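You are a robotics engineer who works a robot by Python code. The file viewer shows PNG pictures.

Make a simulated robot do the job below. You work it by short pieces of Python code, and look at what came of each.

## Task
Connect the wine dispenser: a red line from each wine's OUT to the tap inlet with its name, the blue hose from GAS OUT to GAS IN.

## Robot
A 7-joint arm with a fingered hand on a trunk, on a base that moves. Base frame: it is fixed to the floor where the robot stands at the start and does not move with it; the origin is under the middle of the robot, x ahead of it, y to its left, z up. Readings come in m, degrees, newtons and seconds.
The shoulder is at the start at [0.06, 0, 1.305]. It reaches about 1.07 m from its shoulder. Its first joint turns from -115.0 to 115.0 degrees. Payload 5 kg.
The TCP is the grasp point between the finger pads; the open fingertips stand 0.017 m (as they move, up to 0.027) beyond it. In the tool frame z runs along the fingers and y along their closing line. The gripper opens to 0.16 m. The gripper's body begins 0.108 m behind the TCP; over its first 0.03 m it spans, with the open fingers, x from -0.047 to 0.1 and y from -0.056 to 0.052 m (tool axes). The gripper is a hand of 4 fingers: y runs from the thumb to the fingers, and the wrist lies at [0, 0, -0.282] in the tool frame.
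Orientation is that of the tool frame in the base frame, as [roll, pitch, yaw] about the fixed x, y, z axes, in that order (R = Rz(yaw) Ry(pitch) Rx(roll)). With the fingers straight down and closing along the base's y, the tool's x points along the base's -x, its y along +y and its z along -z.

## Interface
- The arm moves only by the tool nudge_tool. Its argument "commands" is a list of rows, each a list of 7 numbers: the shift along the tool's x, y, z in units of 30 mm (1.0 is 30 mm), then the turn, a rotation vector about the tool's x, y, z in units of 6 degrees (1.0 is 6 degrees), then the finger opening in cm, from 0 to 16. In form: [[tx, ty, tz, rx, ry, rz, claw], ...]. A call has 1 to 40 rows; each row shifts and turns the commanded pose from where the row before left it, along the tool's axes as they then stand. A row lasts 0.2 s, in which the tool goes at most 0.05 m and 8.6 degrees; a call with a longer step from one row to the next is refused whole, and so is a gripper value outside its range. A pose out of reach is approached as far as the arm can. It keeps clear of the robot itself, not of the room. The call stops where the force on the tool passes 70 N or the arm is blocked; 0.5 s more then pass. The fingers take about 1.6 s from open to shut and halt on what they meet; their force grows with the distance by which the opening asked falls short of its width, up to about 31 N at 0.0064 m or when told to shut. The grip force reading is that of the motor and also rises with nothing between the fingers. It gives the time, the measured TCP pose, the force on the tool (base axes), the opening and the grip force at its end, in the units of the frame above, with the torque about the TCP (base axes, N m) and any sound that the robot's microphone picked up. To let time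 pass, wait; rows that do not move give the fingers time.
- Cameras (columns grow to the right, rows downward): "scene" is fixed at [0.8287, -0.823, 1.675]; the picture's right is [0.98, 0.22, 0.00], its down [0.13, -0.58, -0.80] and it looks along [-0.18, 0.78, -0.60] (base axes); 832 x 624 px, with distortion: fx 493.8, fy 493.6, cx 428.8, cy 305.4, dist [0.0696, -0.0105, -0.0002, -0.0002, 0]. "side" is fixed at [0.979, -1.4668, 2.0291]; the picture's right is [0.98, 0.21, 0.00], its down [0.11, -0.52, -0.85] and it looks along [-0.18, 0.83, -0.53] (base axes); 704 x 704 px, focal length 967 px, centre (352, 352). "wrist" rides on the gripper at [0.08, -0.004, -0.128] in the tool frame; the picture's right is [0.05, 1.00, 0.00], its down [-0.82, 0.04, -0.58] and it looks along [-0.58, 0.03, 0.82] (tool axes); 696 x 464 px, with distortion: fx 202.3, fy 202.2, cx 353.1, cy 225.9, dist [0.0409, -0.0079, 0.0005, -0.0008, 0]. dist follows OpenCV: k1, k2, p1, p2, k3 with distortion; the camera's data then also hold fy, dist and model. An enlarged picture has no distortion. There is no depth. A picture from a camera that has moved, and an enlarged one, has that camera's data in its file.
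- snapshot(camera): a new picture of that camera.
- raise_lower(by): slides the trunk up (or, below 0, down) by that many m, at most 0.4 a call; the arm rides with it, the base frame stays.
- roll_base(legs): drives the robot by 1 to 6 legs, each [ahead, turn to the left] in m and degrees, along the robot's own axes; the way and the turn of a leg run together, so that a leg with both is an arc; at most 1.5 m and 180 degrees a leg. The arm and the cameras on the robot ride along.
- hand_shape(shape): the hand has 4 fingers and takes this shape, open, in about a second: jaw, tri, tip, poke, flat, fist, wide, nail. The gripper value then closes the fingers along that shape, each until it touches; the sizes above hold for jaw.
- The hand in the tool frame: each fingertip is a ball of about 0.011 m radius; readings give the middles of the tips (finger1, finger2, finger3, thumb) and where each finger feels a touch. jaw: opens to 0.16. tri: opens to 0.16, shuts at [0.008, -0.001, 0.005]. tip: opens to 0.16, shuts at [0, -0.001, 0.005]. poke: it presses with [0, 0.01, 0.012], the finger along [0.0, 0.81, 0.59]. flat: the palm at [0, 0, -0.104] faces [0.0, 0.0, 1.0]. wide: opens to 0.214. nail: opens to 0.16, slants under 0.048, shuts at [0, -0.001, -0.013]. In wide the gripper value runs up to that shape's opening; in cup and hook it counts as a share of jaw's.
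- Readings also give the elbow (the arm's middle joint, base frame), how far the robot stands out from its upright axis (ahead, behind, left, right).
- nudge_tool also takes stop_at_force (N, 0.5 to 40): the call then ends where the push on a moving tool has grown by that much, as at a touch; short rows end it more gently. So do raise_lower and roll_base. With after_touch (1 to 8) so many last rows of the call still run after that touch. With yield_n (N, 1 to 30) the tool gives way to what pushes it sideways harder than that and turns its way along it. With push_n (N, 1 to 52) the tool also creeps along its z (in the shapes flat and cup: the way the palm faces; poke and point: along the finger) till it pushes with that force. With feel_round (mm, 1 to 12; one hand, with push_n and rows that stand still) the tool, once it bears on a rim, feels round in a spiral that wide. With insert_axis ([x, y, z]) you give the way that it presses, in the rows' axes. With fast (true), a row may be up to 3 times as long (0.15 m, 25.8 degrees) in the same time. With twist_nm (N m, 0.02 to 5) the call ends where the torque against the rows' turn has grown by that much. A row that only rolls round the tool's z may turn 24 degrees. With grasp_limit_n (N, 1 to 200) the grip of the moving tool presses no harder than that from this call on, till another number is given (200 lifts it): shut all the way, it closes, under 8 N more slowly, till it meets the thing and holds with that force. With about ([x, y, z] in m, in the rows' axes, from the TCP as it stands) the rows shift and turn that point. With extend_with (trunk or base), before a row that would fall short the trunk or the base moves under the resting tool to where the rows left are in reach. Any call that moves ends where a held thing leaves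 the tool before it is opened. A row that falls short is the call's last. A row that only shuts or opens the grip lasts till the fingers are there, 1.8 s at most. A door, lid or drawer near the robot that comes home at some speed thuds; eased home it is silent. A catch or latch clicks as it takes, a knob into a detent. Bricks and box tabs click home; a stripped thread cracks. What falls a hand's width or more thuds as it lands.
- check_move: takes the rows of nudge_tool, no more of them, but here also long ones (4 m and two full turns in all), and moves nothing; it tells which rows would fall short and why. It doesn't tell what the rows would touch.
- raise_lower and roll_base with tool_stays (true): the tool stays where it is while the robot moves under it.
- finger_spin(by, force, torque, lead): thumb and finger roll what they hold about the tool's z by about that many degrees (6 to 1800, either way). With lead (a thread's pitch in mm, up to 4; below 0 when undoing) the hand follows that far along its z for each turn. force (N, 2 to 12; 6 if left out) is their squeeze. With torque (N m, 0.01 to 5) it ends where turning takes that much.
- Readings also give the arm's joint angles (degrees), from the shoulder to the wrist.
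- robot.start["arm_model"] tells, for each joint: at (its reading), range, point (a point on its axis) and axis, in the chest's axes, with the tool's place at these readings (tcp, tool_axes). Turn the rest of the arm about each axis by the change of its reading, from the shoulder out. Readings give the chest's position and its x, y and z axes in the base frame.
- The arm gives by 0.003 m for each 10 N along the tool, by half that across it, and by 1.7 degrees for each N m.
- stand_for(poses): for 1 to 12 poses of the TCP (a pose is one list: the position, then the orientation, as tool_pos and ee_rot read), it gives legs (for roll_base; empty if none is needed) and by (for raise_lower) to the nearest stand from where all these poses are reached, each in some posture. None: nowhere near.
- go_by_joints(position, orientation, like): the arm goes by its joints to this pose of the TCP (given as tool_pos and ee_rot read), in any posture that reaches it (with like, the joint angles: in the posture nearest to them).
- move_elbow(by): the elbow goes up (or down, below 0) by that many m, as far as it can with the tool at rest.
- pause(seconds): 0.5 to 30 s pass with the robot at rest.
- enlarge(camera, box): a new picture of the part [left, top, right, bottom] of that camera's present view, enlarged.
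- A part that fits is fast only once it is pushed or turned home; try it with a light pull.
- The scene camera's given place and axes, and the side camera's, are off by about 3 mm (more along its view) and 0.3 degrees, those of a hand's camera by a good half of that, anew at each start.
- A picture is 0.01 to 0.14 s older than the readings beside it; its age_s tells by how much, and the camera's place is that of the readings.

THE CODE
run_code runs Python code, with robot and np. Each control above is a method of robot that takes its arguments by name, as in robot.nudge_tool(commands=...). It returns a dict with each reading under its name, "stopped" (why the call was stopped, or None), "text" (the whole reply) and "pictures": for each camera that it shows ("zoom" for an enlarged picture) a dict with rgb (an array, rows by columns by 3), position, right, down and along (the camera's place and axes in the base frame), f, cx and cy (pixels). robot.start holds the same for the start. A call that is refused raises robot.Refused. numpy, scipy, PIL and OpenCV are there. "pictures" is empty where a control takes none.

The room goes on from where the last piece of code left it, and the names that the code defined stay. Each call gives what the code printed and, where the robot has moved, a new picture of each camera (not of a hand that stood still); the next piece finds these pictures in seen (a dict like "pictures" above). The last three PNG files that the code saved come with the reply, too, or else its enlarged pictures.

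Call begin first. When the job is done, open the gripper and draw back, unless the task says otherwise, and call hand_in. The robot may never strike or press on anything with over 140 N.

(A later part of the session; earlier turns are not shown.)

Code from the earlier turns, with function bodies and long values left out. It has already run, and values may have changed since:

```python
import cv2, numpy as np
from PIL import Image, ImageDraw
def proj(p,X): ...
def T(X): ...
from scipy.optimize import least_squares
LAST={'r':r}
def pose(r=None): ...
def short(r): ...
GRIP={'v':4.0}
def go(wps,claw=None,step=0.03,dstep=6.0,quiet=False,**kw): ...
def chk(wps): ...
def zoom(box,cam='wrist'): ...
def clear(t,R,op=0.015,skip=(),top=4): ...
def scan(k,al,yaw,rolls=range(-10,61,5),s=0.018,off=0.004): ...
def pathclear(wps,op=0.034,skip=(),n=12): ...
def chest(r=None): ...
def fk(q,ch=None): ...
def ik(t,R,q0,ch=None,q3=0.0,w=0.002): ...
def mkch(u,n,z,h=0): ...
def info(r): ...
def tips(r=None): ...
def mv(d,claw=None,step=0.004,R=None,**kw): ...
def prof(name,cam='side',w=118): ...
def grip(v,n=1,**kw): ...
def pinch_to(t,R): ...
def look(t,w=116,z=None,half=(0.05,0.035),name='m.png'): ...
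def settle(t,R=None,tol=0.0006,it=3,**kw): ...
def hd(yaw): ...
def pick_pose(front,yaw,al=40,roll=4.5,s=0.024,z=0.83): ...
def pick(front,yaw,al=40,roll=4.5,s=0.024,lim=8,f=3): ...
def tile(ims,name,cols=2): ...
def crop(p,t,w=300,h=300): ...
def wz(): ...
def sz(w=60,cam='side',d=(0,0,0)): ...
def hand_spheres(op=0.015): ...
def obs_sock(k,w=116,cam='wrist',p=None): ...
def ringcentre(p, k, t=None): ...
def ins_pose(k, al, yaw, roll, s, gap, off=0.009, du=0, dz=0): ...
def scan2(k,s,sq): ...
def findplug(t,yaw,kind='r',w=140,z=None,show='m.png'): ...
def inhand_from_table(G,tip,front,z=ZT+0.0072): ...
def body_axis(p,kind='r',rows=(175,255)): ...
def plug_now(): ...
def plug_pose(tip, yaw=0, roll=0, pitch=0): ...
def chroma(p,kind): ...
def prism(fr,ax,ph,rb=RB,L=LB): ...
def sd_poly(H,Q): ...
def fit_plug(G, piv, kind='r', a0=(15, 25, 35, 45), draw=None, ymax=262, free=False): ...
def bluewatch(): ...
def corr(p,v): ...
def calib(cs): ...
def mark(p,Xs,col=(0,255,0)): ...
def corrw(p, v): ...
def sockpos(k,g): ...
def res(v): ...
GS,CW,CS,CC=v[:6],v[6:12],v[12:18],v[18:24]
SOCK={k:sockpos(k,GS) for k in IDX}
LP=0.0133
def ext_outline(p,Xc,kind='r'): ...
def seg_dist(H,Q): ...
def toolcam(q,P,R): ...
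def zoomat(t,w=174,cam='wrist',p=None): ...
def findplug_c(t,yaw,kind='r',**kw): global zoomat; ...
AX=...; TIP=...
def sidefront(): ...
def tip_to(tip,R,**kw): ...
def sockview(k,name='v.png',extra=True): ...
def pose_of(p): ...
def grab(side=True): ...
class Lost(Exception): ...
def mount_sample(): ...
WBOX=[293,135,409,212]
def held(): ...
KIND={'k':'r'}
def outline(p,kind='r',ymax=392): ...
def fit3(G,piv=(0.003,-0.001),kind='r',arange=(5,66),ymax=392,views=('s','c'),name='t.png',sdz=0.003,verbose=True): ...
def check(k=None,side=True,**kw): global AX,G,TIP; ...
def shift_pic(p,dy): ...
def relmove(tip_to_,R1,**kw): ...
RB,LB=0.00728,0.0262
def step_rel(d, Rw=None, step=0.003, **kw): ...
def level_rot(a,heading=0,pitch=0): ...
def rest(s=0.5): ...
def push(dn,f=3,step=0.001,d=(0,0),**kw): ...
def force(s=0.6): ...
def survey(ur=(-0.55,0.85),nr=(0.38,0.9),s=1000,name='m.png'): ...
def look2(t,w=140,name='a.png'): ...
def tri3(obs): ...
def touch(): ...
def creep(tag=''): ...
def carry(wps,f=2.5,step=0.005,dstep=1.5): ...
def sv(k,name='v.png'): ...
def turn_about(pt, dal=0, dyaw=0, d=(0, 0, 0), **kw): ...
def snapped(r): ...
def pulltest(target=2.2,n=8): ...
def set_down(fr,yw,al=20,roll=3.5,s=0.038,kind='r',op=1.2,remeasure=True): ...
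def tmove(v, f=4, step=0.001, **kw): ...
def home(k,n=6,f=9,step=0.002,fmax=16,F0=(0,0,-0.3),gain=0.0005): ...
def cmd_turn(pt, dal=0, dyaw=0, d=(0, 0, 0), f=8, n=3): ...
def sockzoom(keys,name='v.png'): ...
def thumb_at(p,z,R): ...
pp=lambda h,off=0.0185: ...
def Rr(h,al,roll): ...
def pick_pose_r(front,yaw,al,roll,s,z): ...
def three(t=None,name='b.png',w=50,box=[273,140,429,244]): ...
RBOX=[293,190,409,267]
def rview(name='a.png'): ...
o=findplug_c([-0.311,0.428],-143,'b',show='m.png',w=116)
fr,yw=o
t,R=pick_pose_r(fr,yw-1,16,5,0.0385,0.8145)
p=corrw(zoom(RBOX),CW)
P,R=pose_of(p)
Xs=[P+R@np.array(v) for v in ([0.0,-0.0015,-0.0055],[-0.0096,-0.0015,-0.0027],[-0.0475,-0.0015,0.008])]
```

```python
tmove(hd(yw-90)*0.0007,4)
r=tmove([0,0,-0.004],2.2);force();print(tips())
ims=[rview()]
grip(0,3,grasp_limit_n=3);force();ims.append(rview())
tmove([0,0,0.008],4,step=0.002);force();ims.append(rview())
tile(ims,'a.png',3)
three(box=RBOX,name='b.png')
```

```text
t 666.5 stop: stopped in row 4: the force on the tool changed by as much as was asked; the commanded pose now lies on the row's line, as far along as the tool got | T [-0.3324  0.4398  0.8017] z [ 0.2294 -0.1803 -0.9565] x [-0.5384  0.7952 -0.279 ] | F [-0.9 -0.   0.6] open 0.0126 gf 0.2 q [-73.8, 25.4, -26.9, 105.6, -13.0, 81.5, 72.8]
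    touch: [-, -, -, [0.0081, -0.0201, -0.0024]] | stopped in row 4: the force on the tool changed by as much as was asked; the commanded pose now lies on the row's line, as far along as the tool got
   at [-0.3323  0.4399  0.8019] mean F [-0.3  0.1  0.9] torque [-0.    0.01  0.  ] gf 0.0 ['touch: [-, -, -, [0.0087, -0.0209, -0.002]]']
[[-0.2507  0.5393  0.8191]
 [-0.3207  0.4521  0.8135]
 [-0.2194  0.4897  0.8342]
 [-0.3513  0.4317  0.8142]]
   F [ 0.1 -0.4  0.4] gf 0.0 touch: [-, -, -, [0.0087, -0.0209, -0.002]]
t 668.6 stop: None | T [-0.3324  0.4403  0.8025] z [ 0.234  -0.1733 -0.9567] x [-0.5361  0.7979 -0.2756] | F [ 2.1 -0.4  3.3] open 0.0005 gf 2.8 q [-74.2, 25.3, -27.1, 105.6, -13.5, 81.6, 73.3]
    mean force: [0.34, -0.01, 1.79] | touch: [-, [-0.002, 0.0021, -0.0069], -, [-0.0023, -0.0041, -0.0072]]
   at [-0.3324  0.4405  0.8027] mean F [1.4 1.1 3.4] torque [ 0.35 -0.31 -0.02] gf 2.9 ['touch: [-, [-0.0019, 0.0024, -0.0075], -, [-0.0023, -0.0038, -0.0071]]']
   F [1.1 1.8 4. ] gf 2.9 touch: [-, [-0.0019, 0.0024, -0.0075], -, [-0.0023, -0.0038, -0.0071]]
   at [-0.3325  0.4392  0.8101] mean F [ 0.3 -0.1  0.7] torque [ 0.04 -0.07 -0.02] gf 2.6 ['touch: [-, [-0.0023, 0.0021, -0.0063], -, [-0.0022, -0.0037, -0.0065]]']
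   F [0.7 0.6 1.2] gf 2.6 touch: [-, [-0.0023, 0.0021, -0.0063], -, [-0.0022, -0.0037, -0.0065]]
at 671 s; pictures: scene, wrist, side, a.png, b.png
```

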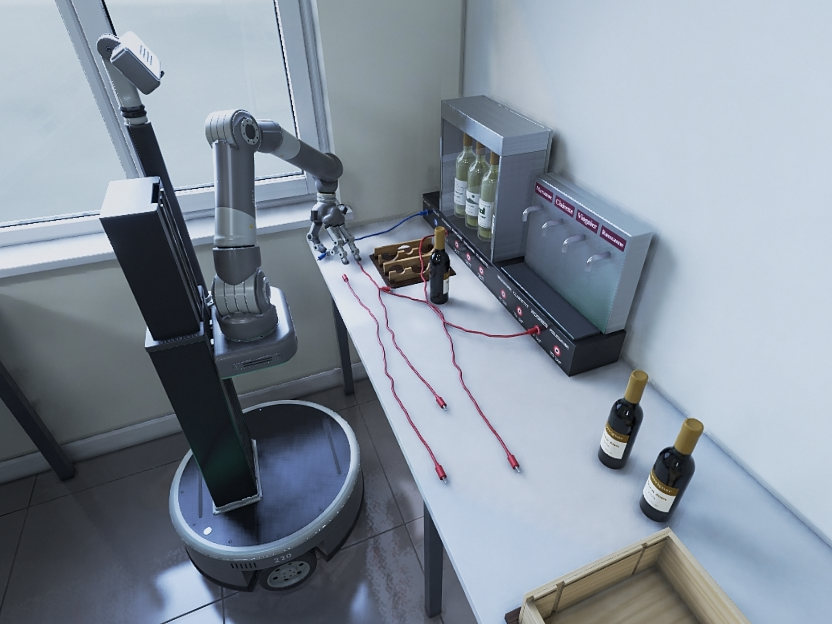

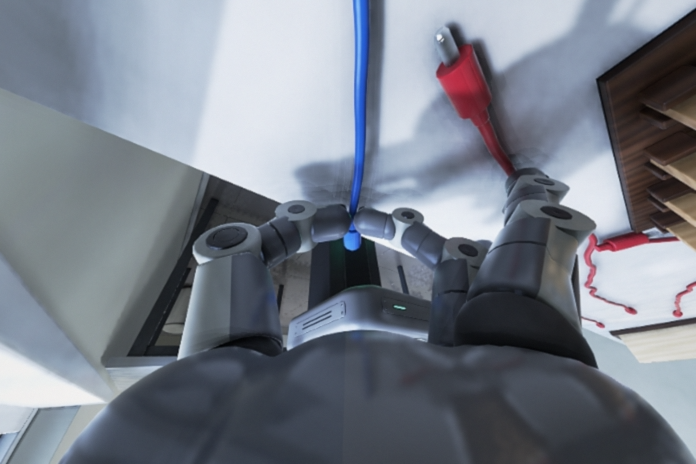

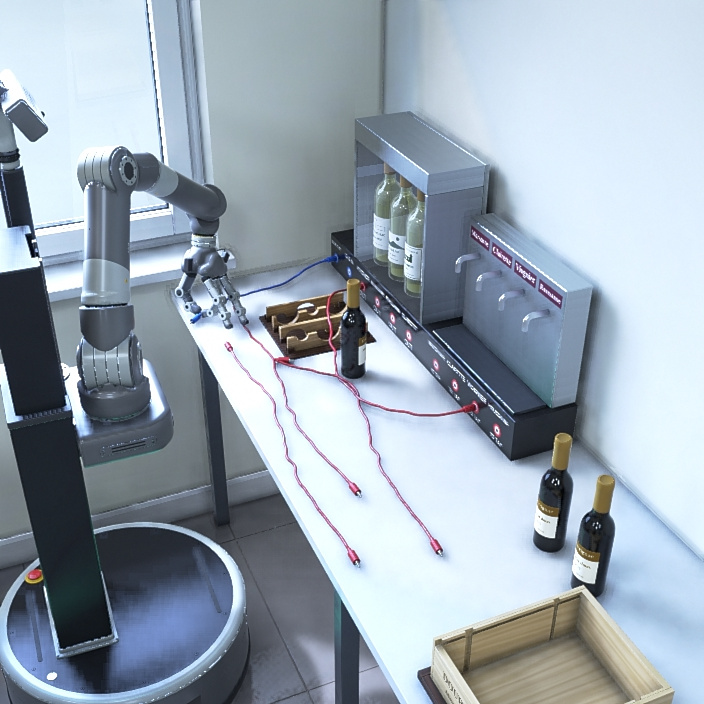

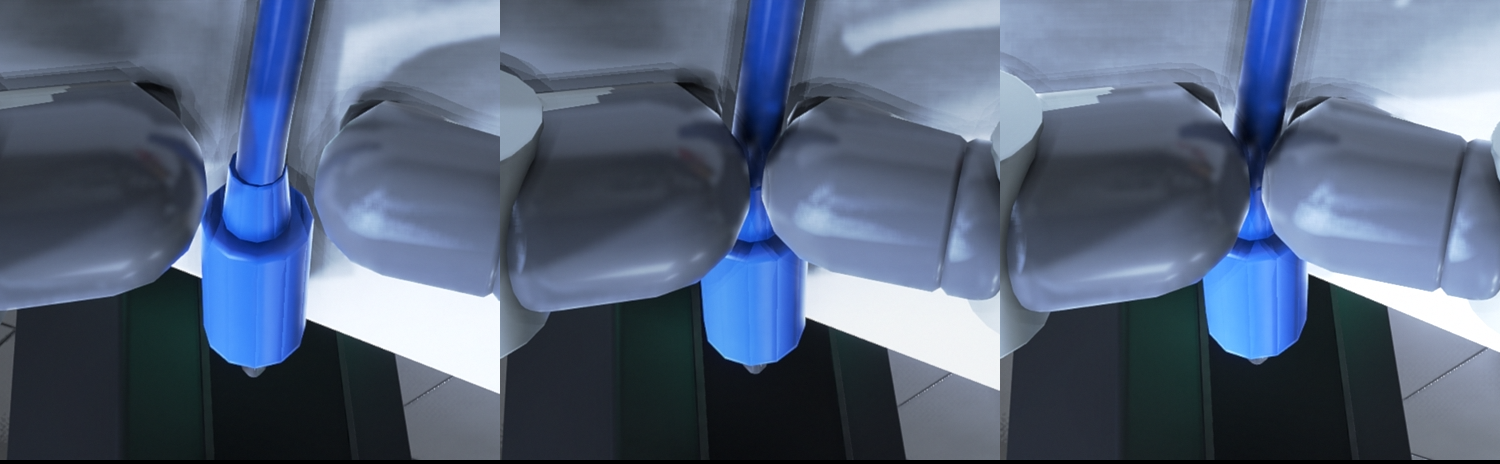

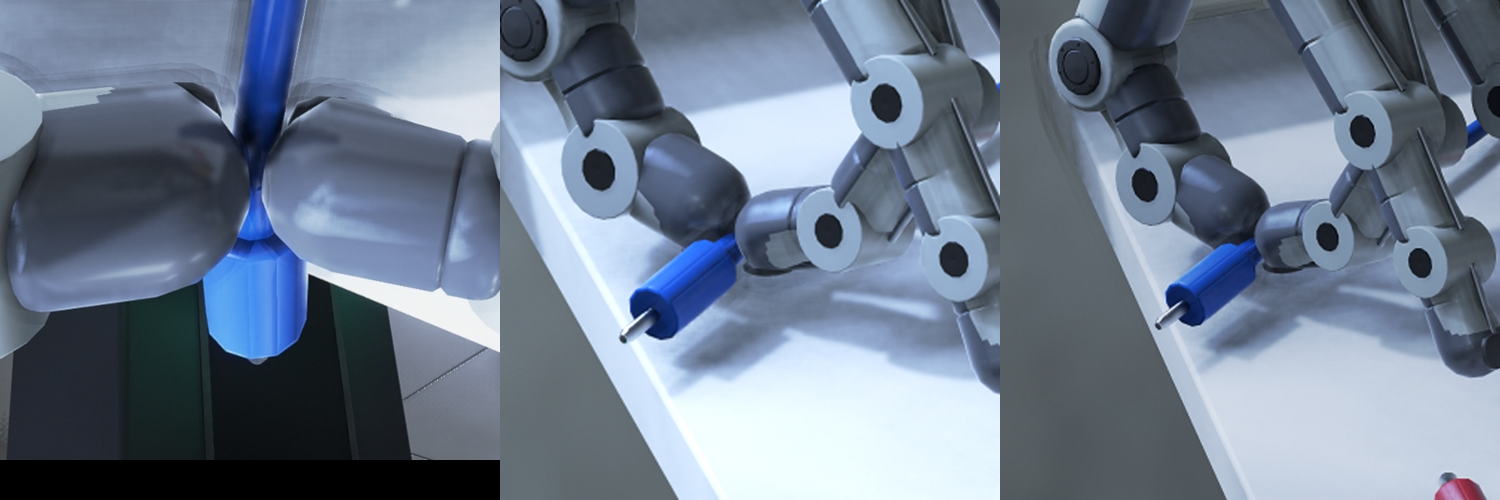

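```python
tmove([-0.003,0.010,0.02],3,step=0.002)
grip(0,3,grasp_limit_n=7);force()
def fitR(name='t.png',piv=(-0.002,-0.005),ymin=288,views=('s','c'),a0=(2,34)):
    global TIP,AX
    kind=KIND['k']
    P,R=pose();p=corrw(zoom(RBOX),CW)
    Xg=P+R@np.array([-0.025,0,0.003])
    ext={'s':corr(zoomat(T(Xg),60,'side'),CS),'c':corr(zoomat(T(Xg),70,'scene'),CC)}
    Q,cen=outline(p,kind,440);Q=Q[Q[:,1]>ymin][::2];pw=toolcam(p,P,R)
    def model(v):
        al,yw,y0,d,ph,dz=v
        ax=np.array([-np.cos(al)*np.cos(yw),np.sin(yw),np.sin(al)*np.cos(yw)])
        return np.array([piv[0],y0,piv[1]])+dz*np.array([0.27,0,0.96])+ax*d,ax,ph
    E=[(ext[k],)+ext_outline(ext[k],Xg,kind)+(toolcam(ext[k],P,R),) for k in views]
    def hull(uv): return uv[cv2.convexHull(uv.astype(np.float32),returnPoints=False)[:,0]]
    def f(v,e=True):
        fr,ax,ph=model(v);a,b=prism(fr,ax,ph,RB,LB);pts=np.vstack([a,b])
        rel=np.vstack([prism(fr-ax*LB,ax,ph,0.0044,0)[0],prism(fr-ax*(LB+0.01),ax,ph,0.0036,0)[0]])
        out=[(sd_poly(hull(pw(pts)),Q)+0.5)/0.8]
        if e:
            for q,Qe,s_,pr in E:
                if len(Qe):
                    dd=(np.minimum(sd_poly(hull(pr(pts)),Qe[::3]),sd_poly(hull(pr(rel)),Qe[::3]))+0.5)/(0.7*s_);out.append(np.where(dd>0,dd*1.5,dd))
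        out.append(np.full(4,v[5]/0.002/2))
        return np.concatenate(out)
    sols=[least_squares(f,[al,0,-0.001,0.037,ph,0],x_scale=[.1,.1,.001,.001,.1,.001],loss='cauchy',max_nfev=40) for al in np.radians(np.arange(a0[0],a0[1],7.)) for ph in (0.05,0.3)]
    sols.sort(key=lambda s:s.cost);best=sols[0];fr,ax,ph=model(best.x);rw=f(best.x,False)[:-4]
    print('alpha %.1f yaw %.1f y0 %.2f d %.2f dz %.2f cost %.0f inl %.2f'%(np.degrees(best.x[0]),np.degrees(best.x[1]),best.x[2]*1e3,best.x[3]*1e3,best.x[5]*1e3,best.cost,(abs(rw)<2).mean()),[(round(np.degrees(s.x[0])),round(s.cost)) for s in sols[1:5]])
    ims=[]
    for q,k,c0,w,h in [(p,1,np.array([cen[0],230]),130,230)]+[(e_[0],2,proj(e_[0],P+R@fr),125,115) for e_ in E]:
        I=Image.fromarray(q['rgb']).resize((q['rgb'].shape[1]*k,q['rgb'].shape[0]*k),Image.BICUBIC);D=ImageDraw.Draw(I)
        pr=lambda X:(proj(q,X@R.T+P)+0.5)*k-0.5
        a,b=prism(fr,ax,ph,RB,LB);pa,pb_=prism(fr+ax*LP,ax,ph,0.0017 if kind=='r' else 0.001,LP)
        for ring in (a,b,pa):
            uv=pr(ring);D.line([tuple(x) for x in uv]+[tuple(uv[0])],fill=(255,255,0))
        ims.append(I.crop((int((c0[0]-w)*k),int((c0[1]-h)*k),int((c0[0]+w)*k),int((c0[1]+h)*k))))
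    I=Image.new('RGB',(sum(i.width for i in ims),460));x=0
    for i in ims: I.paste(i,(x,0));x+=i.width
    I.save(name)
    TIP=fr+ax*LP;AX=ax;tp,a=plug_now()
    print('tip',tp,'heading %.1f pitch %.1f'%(np.degrees(np.arctan2(-a[0],a[1])),np.degrees(np.arcsin(a[2]))),'TIP',TIP)
    return tp,a
fitR()
rview().save('a.png')
```

```text
t 674.7 stop: None | T [-0.3361  0.4494  0.8293] z [ 0.2266 -0.1823 -0.9568] x [-0.5384  0.7952 -0.279 ] | F [ 0.1 -0.2  0.4] open 0.0005 gf 2.7 q [-73.2, 24.3, -27.2, 102.4, -15.9, 86.7, 70.9]
    mean force: [-0.11, -0.22, -0.1] | touch: [-, [-0.0019, 0.0024, -0.0072], -, [-0.0014, -0.0047, -0.007]]
   at [-0.3362  0.4493  0.8293] mean F [-0.2  0.1  0.1] torque [-0.    0.03  0.01] gf 3.3 ['touch: [-, [-0.0023, 0.0016, -0.0065], -, [-0.002, -0.0032, -0.0062]]']
alpha 11.6 yaw 2.8 y0 -0.26 d 33.43 dz 2.55 cost 261 inl 0.66 [(13, 261), (13, 261), (22, 263), (22, 263)]
tip [-0.3077  0.4118  0.8361] heading -142.1 pitch 4.9 TIP [-0.047   0.002   0.0068]
   F [ 0.5  0.  -0.2] gf 3.3 touch: [-, [-0.0023, 0.0016, -0.0065], -, [-0.002, -0.0032, -0.0062]]
at 675 s; pictures: scene, wrist, side, t.png, a.png
```

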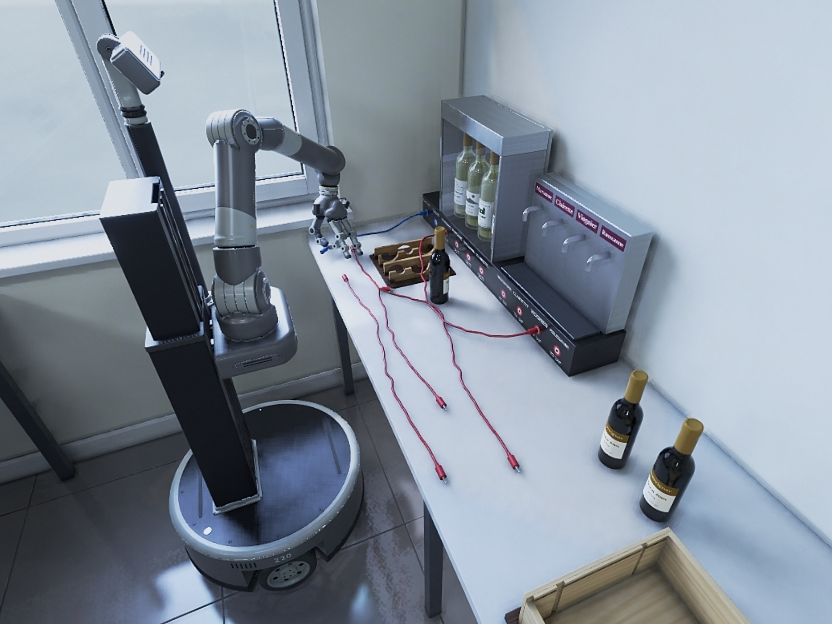

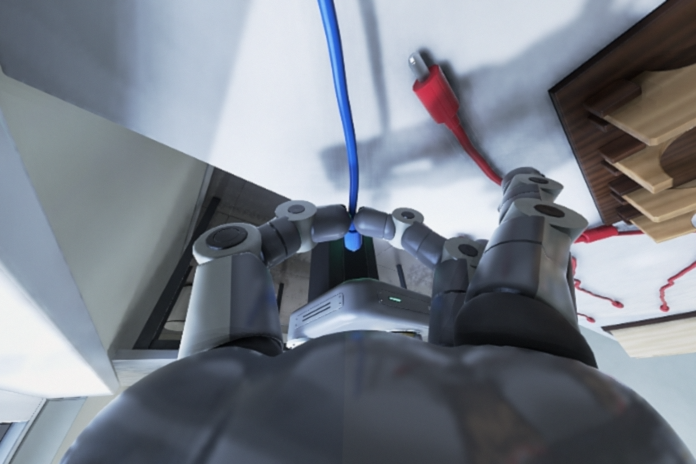

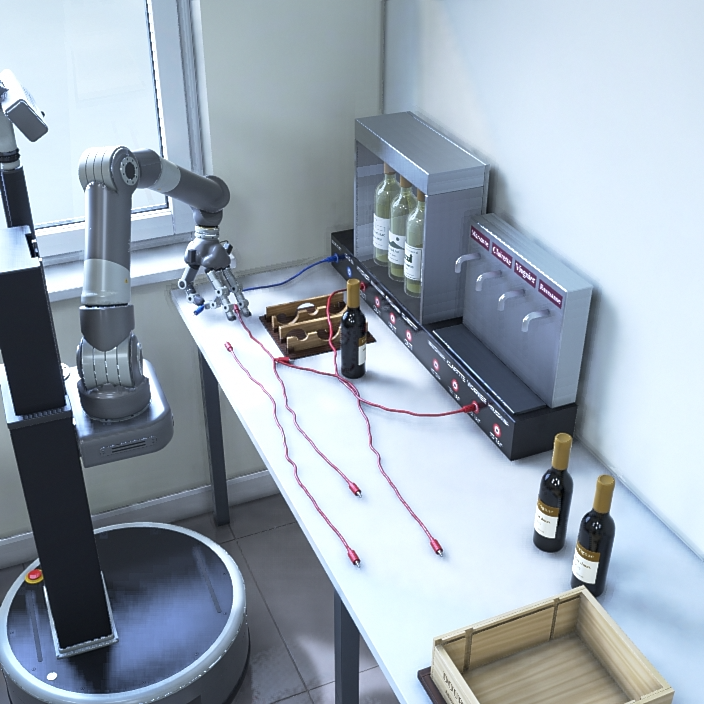

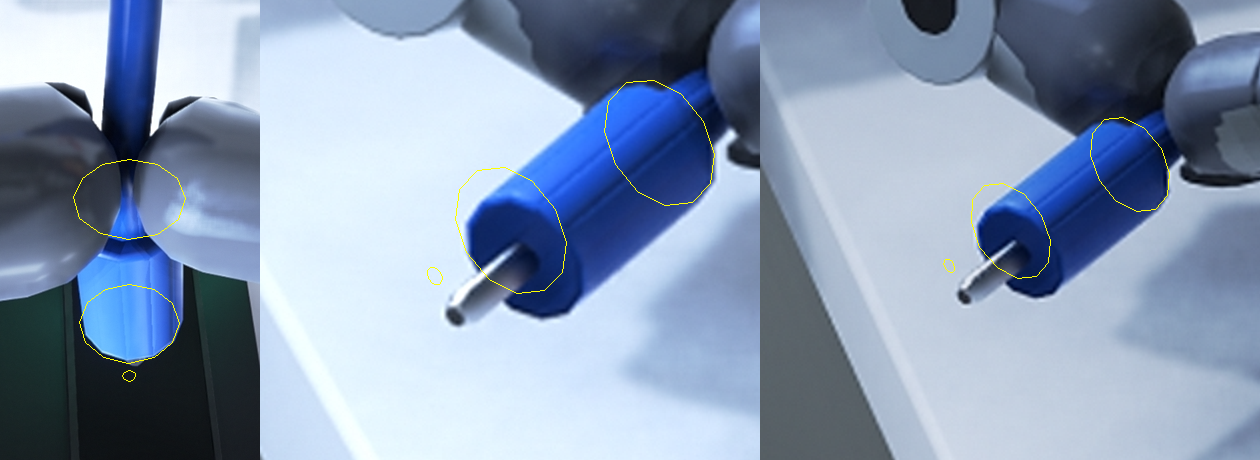

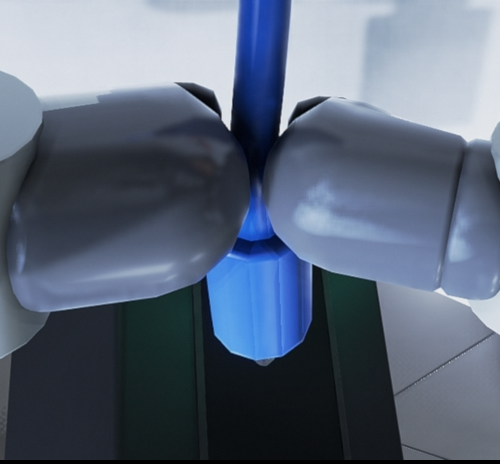

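```python
grip(0,5,grasp_limit_n=7);force()
al=np.radians(18);AX=np.array([-np.cos(al),0.02,np.sin(al)]);AX/=np.linalg.norm(AX)
TIP=np.array([-0.002,-0.0005,-0.0035])+AX*(0.037+LP);print(TIP)
def rpose(tip,h,al,roll):
    R=Rr(h,al,roll);return np.array(tip)-T(R@TIP),R
W=[(np.array([-0.345,0.48,0.86]),Rr(-130,18,8)),
   (np.array([-0.355,0.53,0.875]),Rr(-105,18,12)),
   (np.array([-0.36,0.59,0.875]),Rr(-75,18,16)),
   (np.array([-0.362,0.66,0.87]),Rr(-45,18,18)),
   (np.array([-0.362,0.72,0.86]),Rr(-20,18,20)),
   (np.array([-0.36,0.765,0.845]),Rr(0,18,20))]
pathclear(W,0.0)
for w in W: print(clear(w[0],w[1],0.0))
chk(W)
for roll in (10,15,20,25):
  for h in (0,3):
    for al in (16,20,24):
        t,R=rpose(SOCK['GI']+[0,LP,0],h,al,roll);print(roll,h,al,t,clear(t,R,0.0))
```

```text
t 676.4 stop: None | T [-0.3362  0.4493  0.8293] z [ 0.2266 -0.1823 -0.9568] x [-0.5384  0.7952 -0.279 ] | F [ 0.6  0.2 -1. ] open 0.0005 gf 2.9 q [-73.2, 24.3, -27.2, 102.4, -15.9, 86.7, 70.9]
    mean force: [0.09, -0.3, 0.17] | touch: [-, [-0.0021, 0.0019, -0.0069], -, [-0.0019, -0.0038, -0.0068]]
   at [-0.3362  0.4493  0.8293] mean F [ 0.2 -0.1 -0.3] torque [0.03 0.   0.  ] gf 2.6 ['touch: [-, [-0.0019, 0.0016, -0.0066], -, [-0.002, -0.0047, -0.0071]]']
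[-0.0498  0.0005  0.012 ]
clear [(11.2, 'board1', 'f1'), (34.8, 'wallL', 'cam'), (34.2, 'wallL', 'cam'), (46.8, 'wallL', 'cam'), (41.5, 'board1', 'thumb'), (22.0, 'board1', 'thumb')]
[(38.5, 'board1', 'f1'), (57.0, 'wallL', 'wrist'), (58.6, 'table', 'thumb'), (63.1, 'sill', 'thumb')]
[(34.8, 'wallL', 'cam'), (70.8, 'table', 'thumb'), (78.1, 'sill', 'thumb'), (79.0, 'board1', 'f3')]
[(46.8, 'wallL', 'cam'), (67.9, 'table', 'thumb'), (76.6, 'sill', 'cam'), (88.5, 'plate', 'thumb')]
[(56.3, 'wallL', 'f1'), (61.4, 'table', 'thumb'), (66.1, 'board1', 'thumb'), (69.8, 'plate', 'thumb')]
[(41.5, 'board1', 'thumb'), (42.7, 'wallL', 'f1'), (50.0, 'table', 'thumb'), (53.6, 'plate', 'thumb')]
[(22.0, 'board1', 'thumb'), (35.0, 'table', 'thumb'), (37.5, 'plate', 'thumb'), (49.0, 'wallL', 'f1')]
every row is in reach
fingertips at the last pose, as now bent (base frame): [[0.331, 0.804, 0.878], [0.41, 0.739, 0.86], [0.382, 0.831, 0.895], [0.423, 0.718, 0.854]]
10 0 16 [-0.3586  0.8206  0.835 ] [(0.5, 'panel', 'f3'), (6.7, 'cab', 'box'), (28.5, 'board1', 'thumb'), (32.4, 'table', 'thumb')]
10 0 20 [-0.3592  0.8209  0.8315] [(1.9, 'panel', 'f3'), (15.7, 'cab', 'box'), (24.9, 'board1', 'thumb'), (28.5, 'table', 'thumb')]
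10 0 24 [-0.3599  0.8214  0.828 ] [(3.1, 'panel', 'f3'), (21.9, 'board1', 'thumb'), (24.5, 'table', 'thumb'), (24.7, 'cab', 'box')]
10 3 16 [-0.3559  0.8207  0.835 ] [(4.8, 'cab', 'box'), (6.7, 'panel', 'f3'), (27.5, 'board1', 'thumb'), (32.4, 'table', 'thumb')]
10 3 20 [-0.3566  0.821   0.8315] [(8.0, 'panel', 'f3'), (13.8, 'cab', 'box'), (23.3, 'board1', 'thumb'), (28.5, 'table', 'thumb')]
10 3 24 [-0.3572  0.8214  0.828 ] [(9.2, 'panel', 'f3'), (19.6, 'board1', 'thumb'), (22.8, 'cab', 'box'), (24.5, 'table', 'thumb')]
15 0 16 [-0.3588  0.8206  0.835 ] [(0.5, 'panel', 'f3'), (4.8, 'cab', 'box'), (21.8, 'board1', 'thumb'), (28.8, 'table', 'thumb')]
15 0 20 [-0.3597  0.8209  0.8316] [(1.9, 'panel', 'f3'), (14.2, 'cab', 'box'), (18.6, 'board1', 'thumb'), (25.0, 'table', 'thumb')]
15 0 24 [-0.3607  0.8214  0.8281] [(3.1, 'panel', 'f3'), (16.2, 'board1', 'thumb'), (21.1, 'table', 'thumb'), (23.5, 'cab', 'box')]
15 3 16 [-0.3561  0.8207  0.835 ] [(2.9, 'cab', 'box'), (6.5, 'panel', 'f3'), (21.0, 'board1', 'thumb'), (28.8, 'table', 'thumb')]
15 3 20 [-0.3571  0.8209  0.8316] [(7.8, 'panel', 'f3'), (12.3, 'cab', 'box'), (17.1, 'board1', 'thumb'), (25.0, 'table', 'thumb')]
15 3 24 [-0.358   0.8214  0.8281] [(9.0, 'panel', 'f3'), (13.9, 'board1', 'thumb'), (21.1, 'table', 'thumb'), (21.6, 'cab', 'box')]
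20 0 16 [-0.359   0.8206  0.835 ] [(0.7, 'panel', 'f3'), (4.8, 'cab', 'box'), (15.4, 'board1', 'thumb'), (25.2, 'table', 'thumb')]
20 0 20 [-0.3602  0.8209  0.8317] [(1.9, 'panel', 'f3'), (12.9, 'board1', 'thumb'), (14.2, 'cab', 'box'), (21.4, 'table', 'thumb')]
20 0 24 [-0.3614  0.8214  0.8283] [(3.1, 'panel', 'f3'), (11.4, 'board1', 'thumb'), (17.7, 'table', 'thumb'), (23.5, 'cab', 'box')]
20 3 16 [-0.3563  0.8207  0.835 ] [(2.3, 'cab', 'box'), (6.4, 'panel', 'f3'), (14.7, 'board1', 'thumb'), (25.2, 'table', 'thumb')]
20 3 20 [-0.3576  0.8209  0.8317] [(7.6, 'panel', 'f3'), (11.3, 'board1', 'thumb'), (11.8, 'cab', 'box'), (21.4, 'table', 'thumb')]
20 3 24 [-0.3588  0.8214  0.8283] [(8.8, 'panel', 'f3'), (8.9, 'board1', 'thumb'), (17.7, 'table', 'thumb'), (21.0, 'cab', 'box')]
25 0 16 [-0.3592  0.8206  0.835 ] [(4.8, 'cab', 'box'), (5.3, 'panel', 'f3'), (9.7, 'board1', 'thumb'), (21.5, 'table', 'thumb')]
25 0 20 [-0.3607  0.8209  0.8318] [(5.2, 'panel', 'f3'), (8.1, 'board1', 'thumb'), (14.2, 'cab', 'box'), (17.9, 'table', 'thumb')]
25 0 24 [-0.3622  0.8214  0.8286] [(5.2, 'panel', 'f3'), (8.0, 'board1', 'thumb'), (14.3, 'table', 'thumb'), (19.9, 'plate', 'thumb')]
25 3 16 [-0.3565  0.8207  0.835 ] [(1.7, 'cab', 'box'), (9.2, 'board1', 'thumb'), (9.5, 'panel', 'f3'), (21.5, 'table', 'thumb')]
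25 3 20 [-0.358   0.8209  0.8318] [(6.5, 'board1', 'thumb'), (9.8, 'panel', 'f3'), (11.2, 'cab', 'box'), (17.9, 'table', 'thumb')]
25 3 24 [-0.3596  0.8213  0.8286] [(5.3, 'board1', 'thumb'), (10.1, 'panel', 'f3'), (14.3, 'table', 'thumb'), (18.5, 'plate', 'thumb')]
at 677 s; pictures: scene, wrist, side
```

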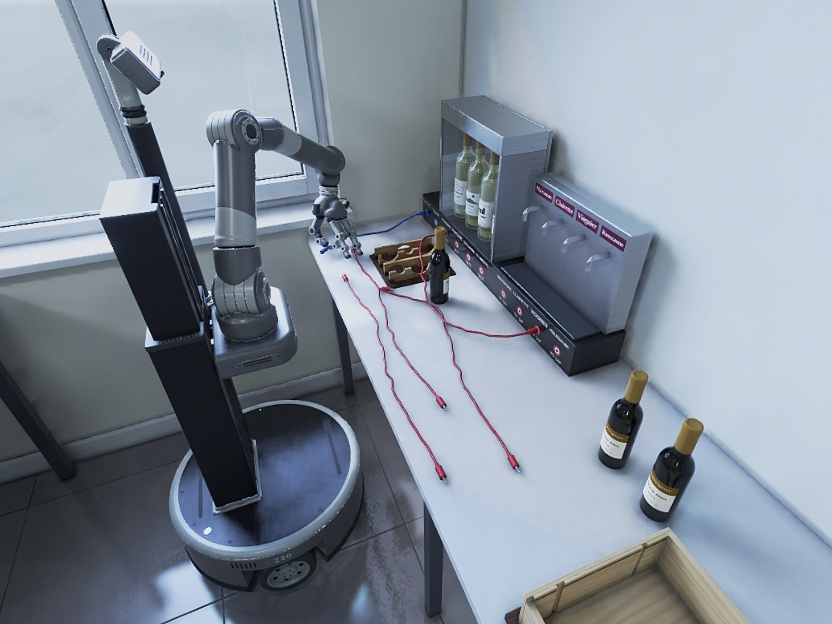

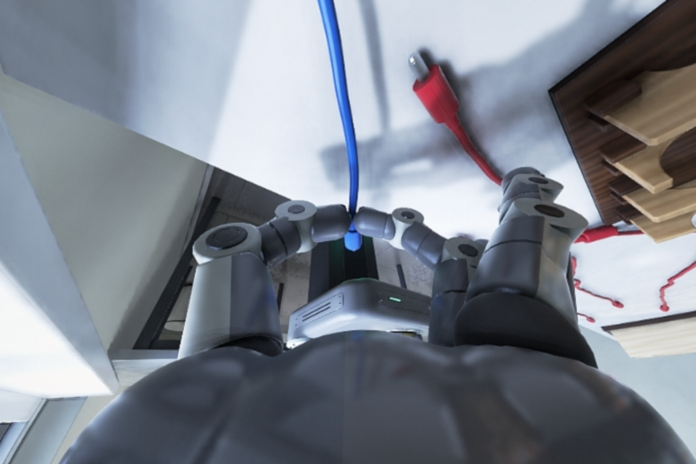

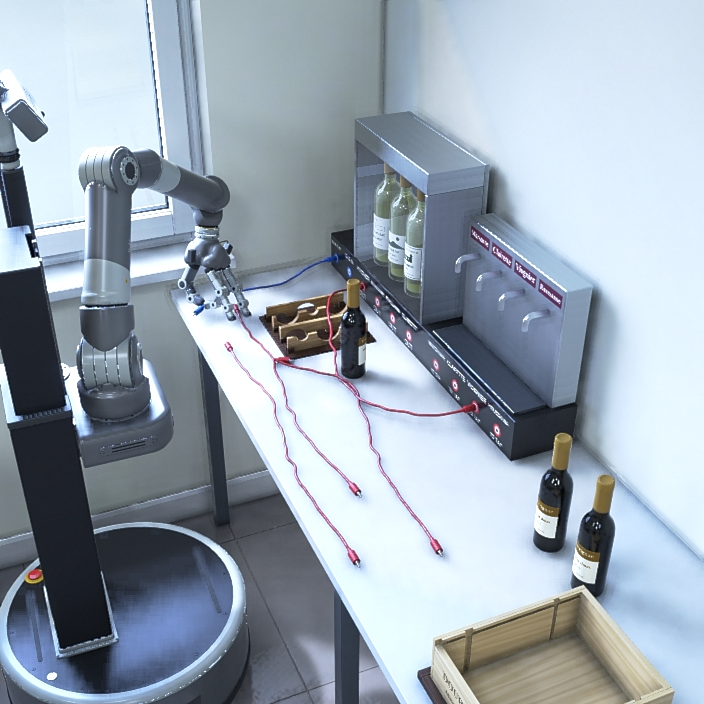

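```python
grip(0,3,grasp_limit_n=9);force()
ims=[rview()]
def carryR(wps,f=2.5,step=0.005,dstep=1.5):
    ims=[]
    for w in wps:
        r=go([w],step=step,dstep=dstep,quiet=True,stop_at_force=f)
        print(T(pose()[0]).round(3),end='');ims.append(rview())
        if r['stopped']: break
    return ims
tmove([0,0.003,0.02],3,step=0.003)
ims+=carryR(W[:3]);tile(ims,'a.png',4);short(LAST['r'])
```

```text
t 677.9 stop: None | T [-0.3362  0.4493  0.8293] z [ 0.2266 -0.1823 -0.9568] x [-0.5384  0.7952 -0.279 ] | F [-0.1 -0.2 -0.2] open 0.0 gf 4.6 q [-73.2, 24.3, -27.1, 102.4, -15.9, 86.7, 70.9]
    mean force: [-0.24, -0.11, -0.21] | touch: [-, [-0.0021, 0.0015, -0.007], -, [-0.0019, -0.0044, -0.0061]]
   at [-0.3362  0.4493  0.8293] mean F [-0.6 -0.2  0. ] torque [-0.04  0.01  0.01] gf 4.5 ['touch: [-, [-0.0016, 0.0013, -0.0068], -, [-0.0015, -0.0047, -0.0072]]']
   F [-0.2  0.5  0.3] gf 4.5 touch: [-, [-0.0016, 0.0013, -0.0068], -, [-0.0015, -0.0047, -0.0072]]
[-0.348  0.48   0.859]   F [ 0.3  0.5 -0.4] gf 4.1 touch: [-, [-0.0009, 0.0026, -0.0075], -, [-0.0021, -0.004, -0.0074]]
[-0.354  0.529  0.875]   F [ 0.2 -0.4  0.4] gf 3.9 touch: [-, [-0.0014, 0.0025, -0.0068], -, [-0.0022, -0.0042, -0.0069]]
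[-0.357  0.59   0.876]   F [ 0.2 -0.3  0.7] gf 4.1 touch: [-, [-0.0024, 0.0015, -0.0069], -, [-0.0012, -0.0041, -0.0076]]
t 691.5 stop: None | T [-0.3574  0.5901  0.8758] z [ 0.2332  0.3307 -0.9145] x [-0.94   -0.1641 -0.299 ] | F [ 0.2 -0.3  0.7] open 0.0 gf 4.1 q [-68.6, 23.1, -19.4, 97.1, -38.2, 70.5, 26.9]
    touch: [-, [-0.0024, 0.0015, -0.0069], -, [-0.0012, -0.0041, -0.0076]]
at 691 s; pictures: scene, wrist, side, a.png
```

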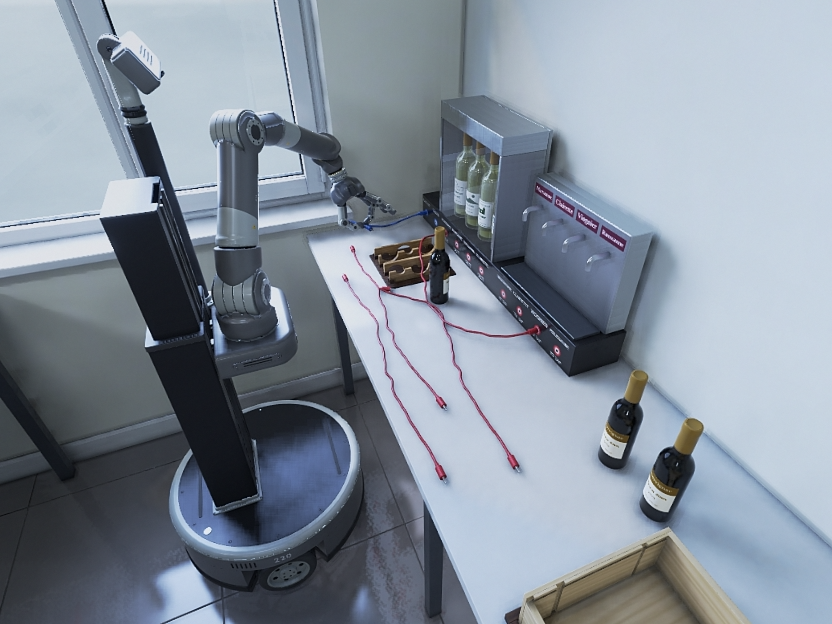

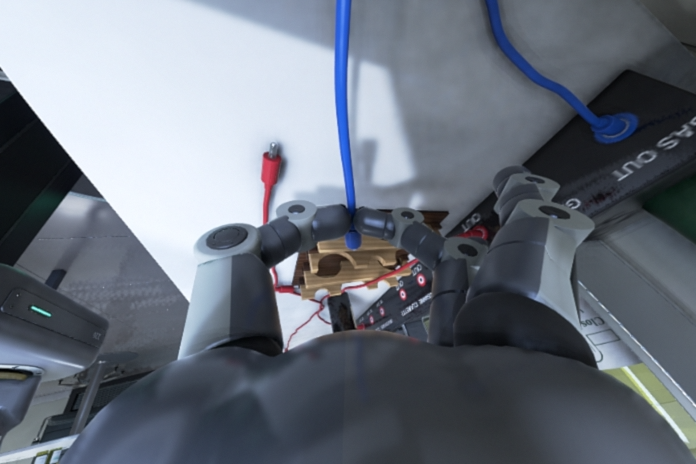

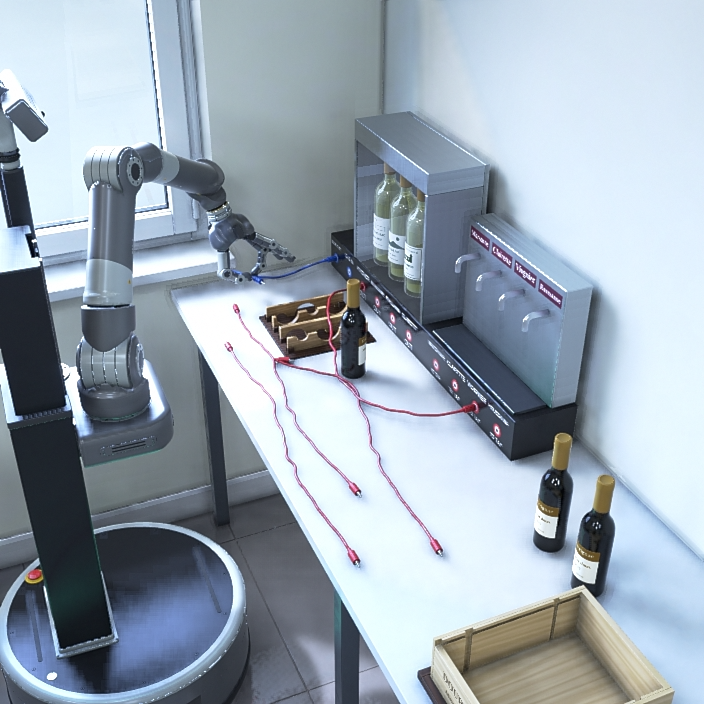

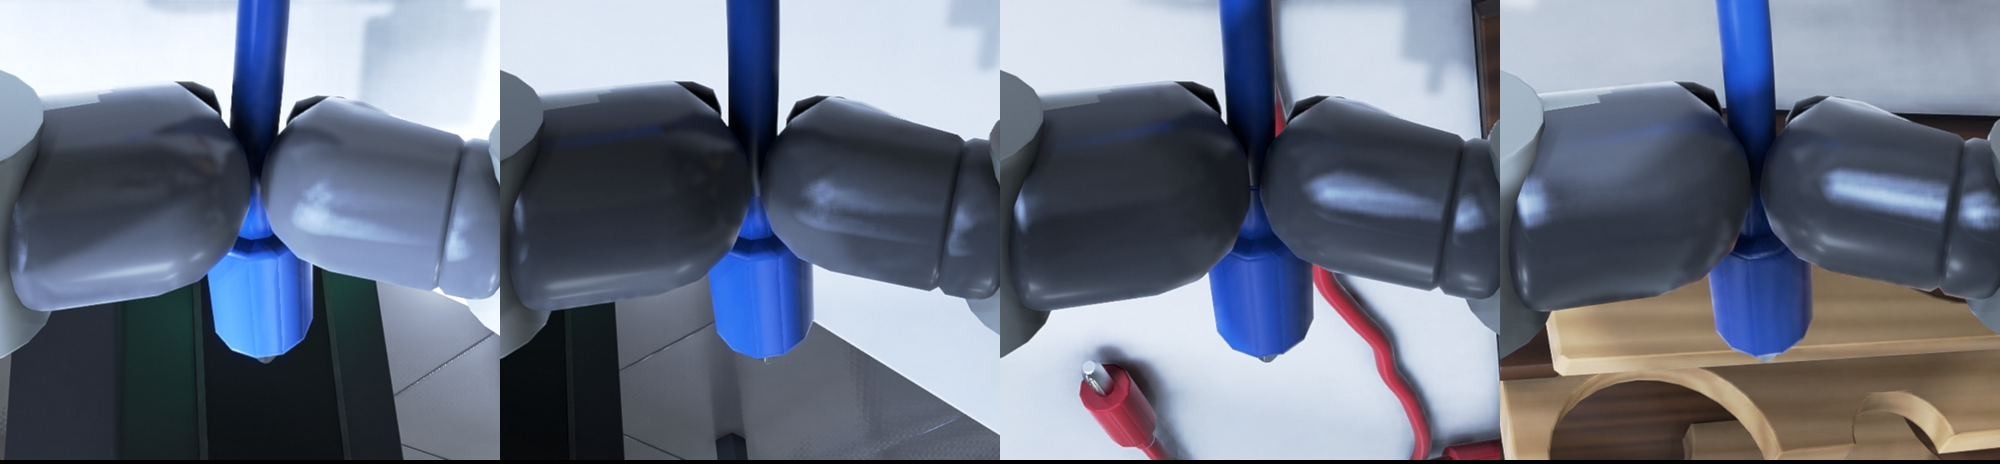

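```python
W2=[(np.array([-0.362,0.66,0.87]),Rr(-45,20,18)),
   (np.array([-0.362,0.72,0.86]),Rr(-20,20,18)),
   (np.array([-0.36,0.765,0.84]),Rr(0,20,18))]
ims=carryR(W2);tile(ims,'a.png',3);short(LAST['r'])
T0,A0=TIP.copy(),AX.copy()
fitR();sv('GI')
```

```text
[-0.365  0.66   0.869]   F [0.2 0.5 0. ] gf 4.4 touch: [-, [-0.0017, 0.0022, -0.0065], -, [-0.0019, -0.0046, -0.0064]]
[-0.361  0.719  0.86 ]   F [ 1.3 -0.3 -0.6] gf 4.1 touch: [-, [-0.0028, 0.0023, -0.0061], -, [-0.0024, -0.0039, -0.0065]]
[-0.36   0.767  0.84 ]   F [ 0.3  0.2 -0.3] gf 4.5 touch: [-, [-0.0015, 0.0023, -0.0052], -, [-0.0019, -0.0047, -0.0071]]
t 703.1 stop: None | T [-0.3595  0.7667  0.8404] z [-0.2863  0.3489 -0.8924] x [-0.1068 -0.9372 -0.3322] | F [ 0.3  0.2 -0.3] open 0.0 gf 4.5 q [-22.6, 30.0, 10.7, 91.7, -10.9, 37.5, -66.3]
    touch: [-, [-0.0015, 0.0023, -0.0052], -, [-0.0019, -0.0047, -0.0071]]
alpha 3.2 yaw 3.9 y0 0.43 d 39.24 dz 13.28 cost 134 inl 0.82 [(3, 134), (3, 134), (3, 134), (3, 134)]
tip [-0.361  0.818  0.849] heading -1.5 pitch 17.6 TIP [-0.0508  0.004   0.0106]
at 703 s; pictures: scene, wrist, side, a.png, t.png, v.png
```

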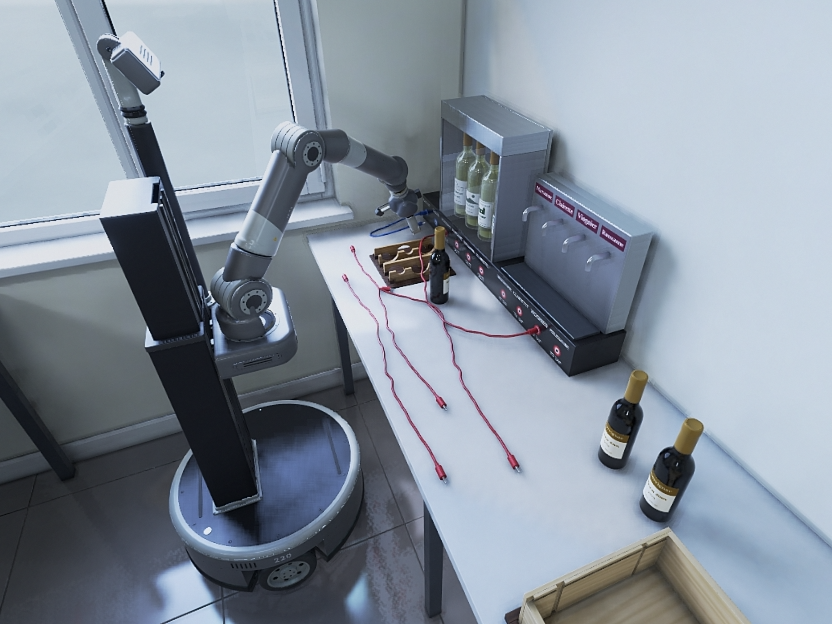

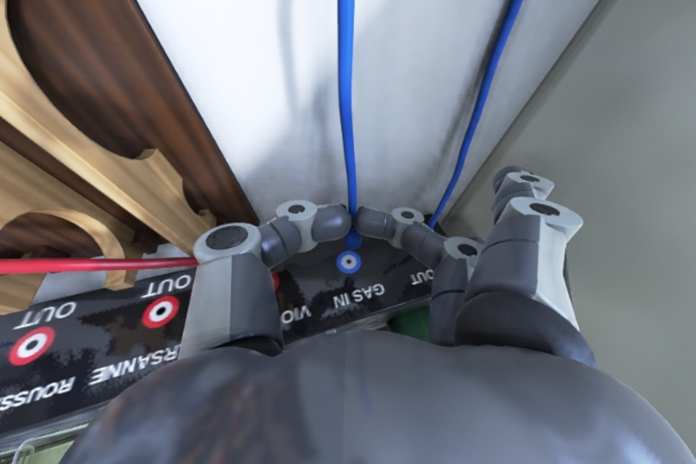

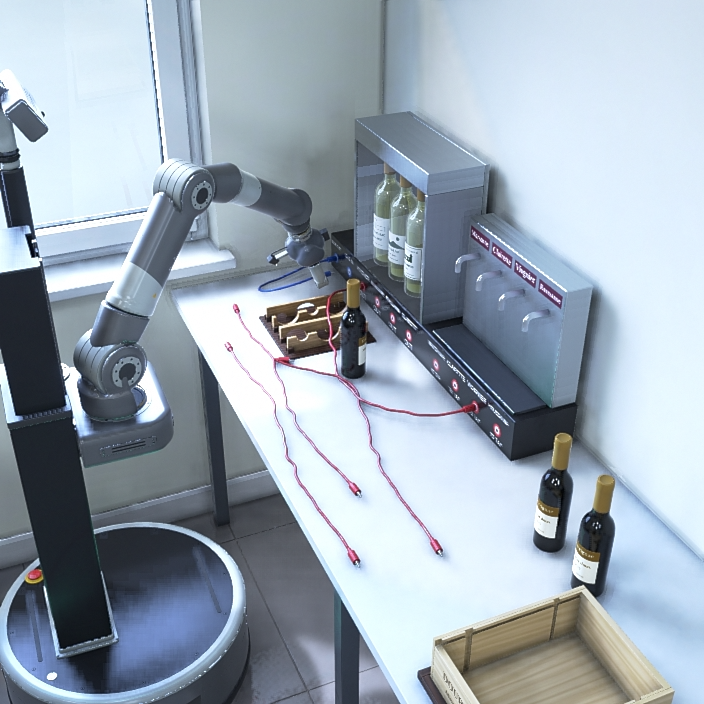

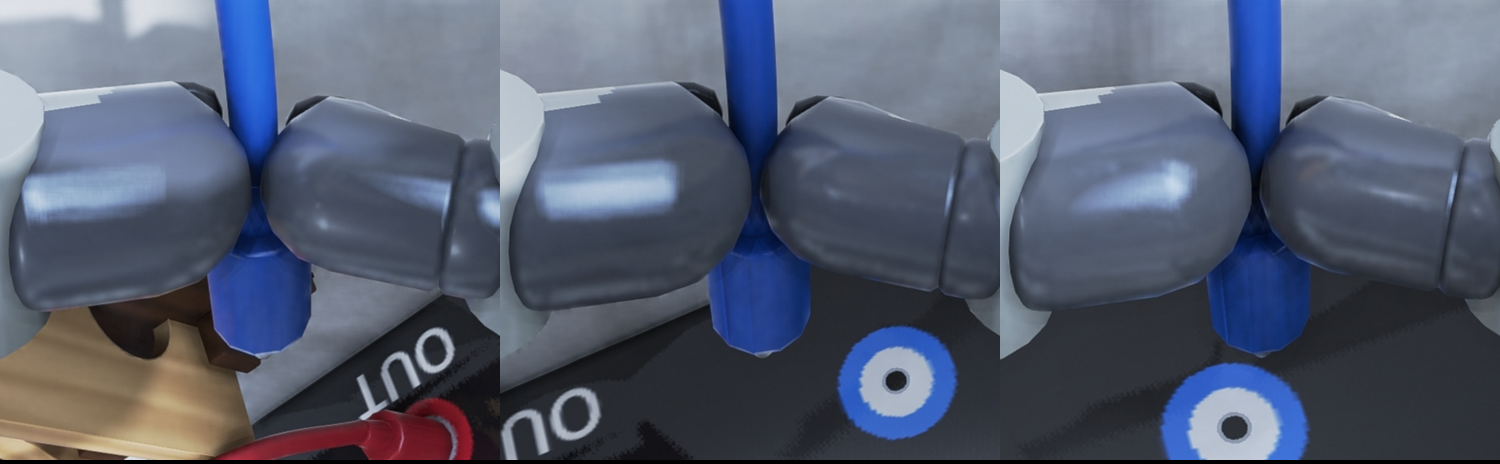

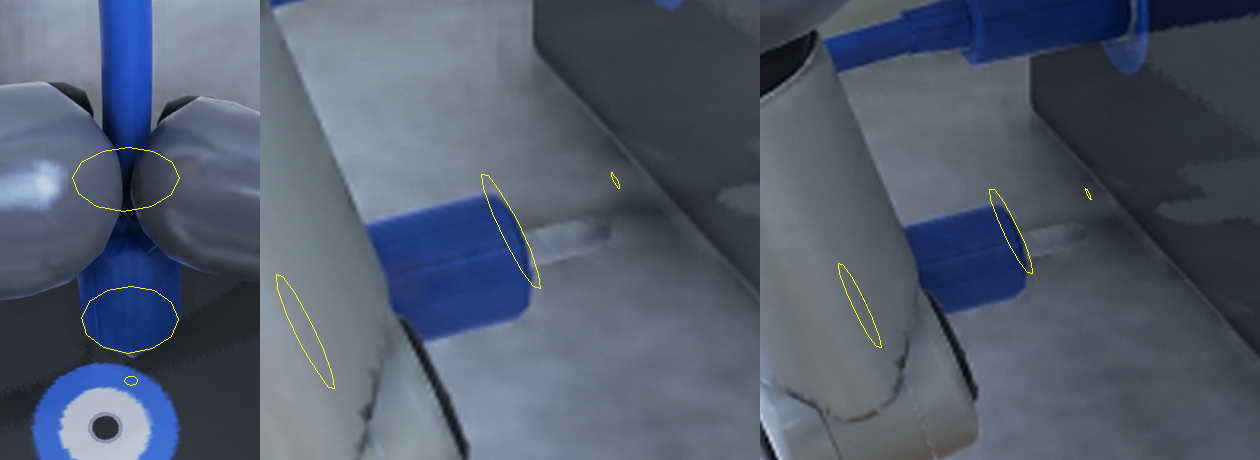

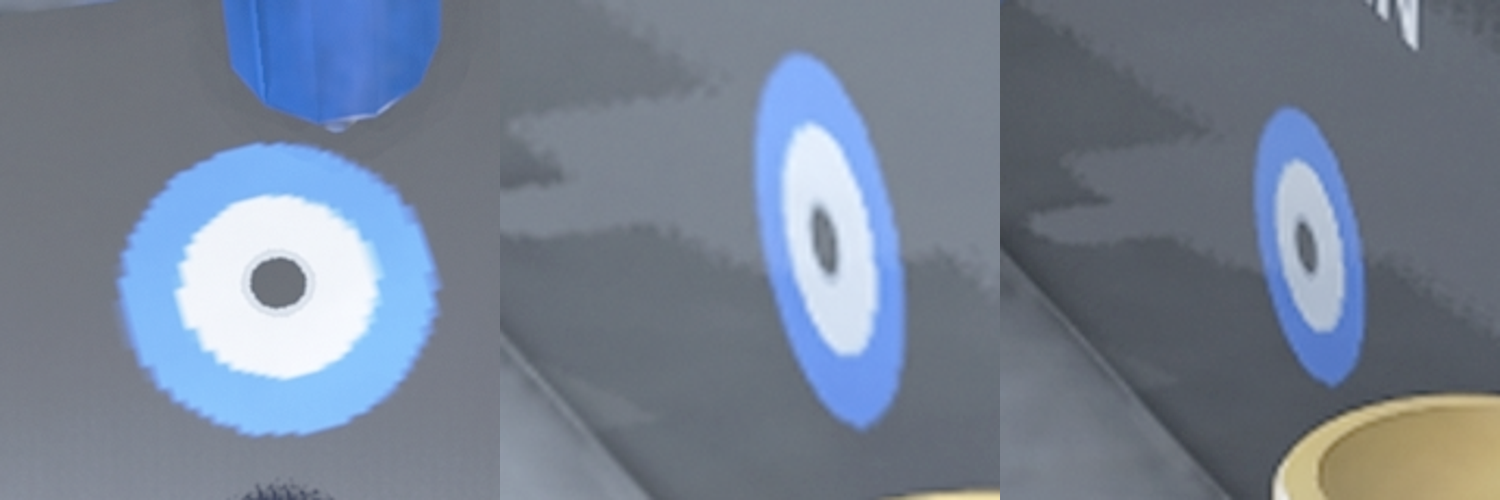

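```python
TIP,AX=T0.copy(),A0.copy()
def overlay(name='t.png',new=True,k=3):
    global OV
    P,R=pose();kind=KIND['k']
    if new:
        Xg=P+R@(TIP-AX*0.018)
        OV=[corrw(zoom(RBOX if AX[0]<0 else WBOX),CW),corr(zoomat(T(Xg),60,'side'),CS),corr(zoomat(T(Xg),70,'scene'),CC),Xg]
    Xg=OV[3];fr=TIP-AX*LP;ims=[];OVC.clear()
    for q,k_ in zip(OV[:3],(2,2,2.6)):
        c0=proj(q,Xg);w=250/k_
        box=(c0[0]-w,c0[1]-w,c0[0]+w,c0[1]+w);box=tuple(int(round(b)) for b in box);s=500/(box[2]-box[0])
        I=Image.fromarray((255*(q['rgb']/255.)**0.7).astype(np.uint8)).crop(box).resize((500,500),Image.BICUBIC);D=ImageDraw.Draw(I);OVC.append((box,s))
        pr=lambda X:(proj(q,X@R.T+P)+0.5-np.array(box[:2]))*s-0.5
        a,b=prism(fr,AX,0.15,RB,LB);pa,_=prism(TIP,AX,0.15,0.0017 if kind=='r' else 0.001,LP)
        for ring in (a,b,pa):
            for x in pr(ring): D.ellipse([x[0]-1,x[1]-1,x[0]+1,x[1]+1],fill=(255,255,0))
        ims.append(I)
    tile(ims,name,3)
OVC=[]
def ovpix(i,xy):
    box,s=OVC[i];return (OV[i],(np.array([xy[0]-500*i,xy[1]])+0.5)/s+np.array(box[:2])-0.5)
overlay();print(plug_now())
```

```text
(array([-0.3581,  0.8176,  0.8464]), array([-0.006 ,  0.9989,  0.0462]))
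at 703 s; pictures: t.png
```

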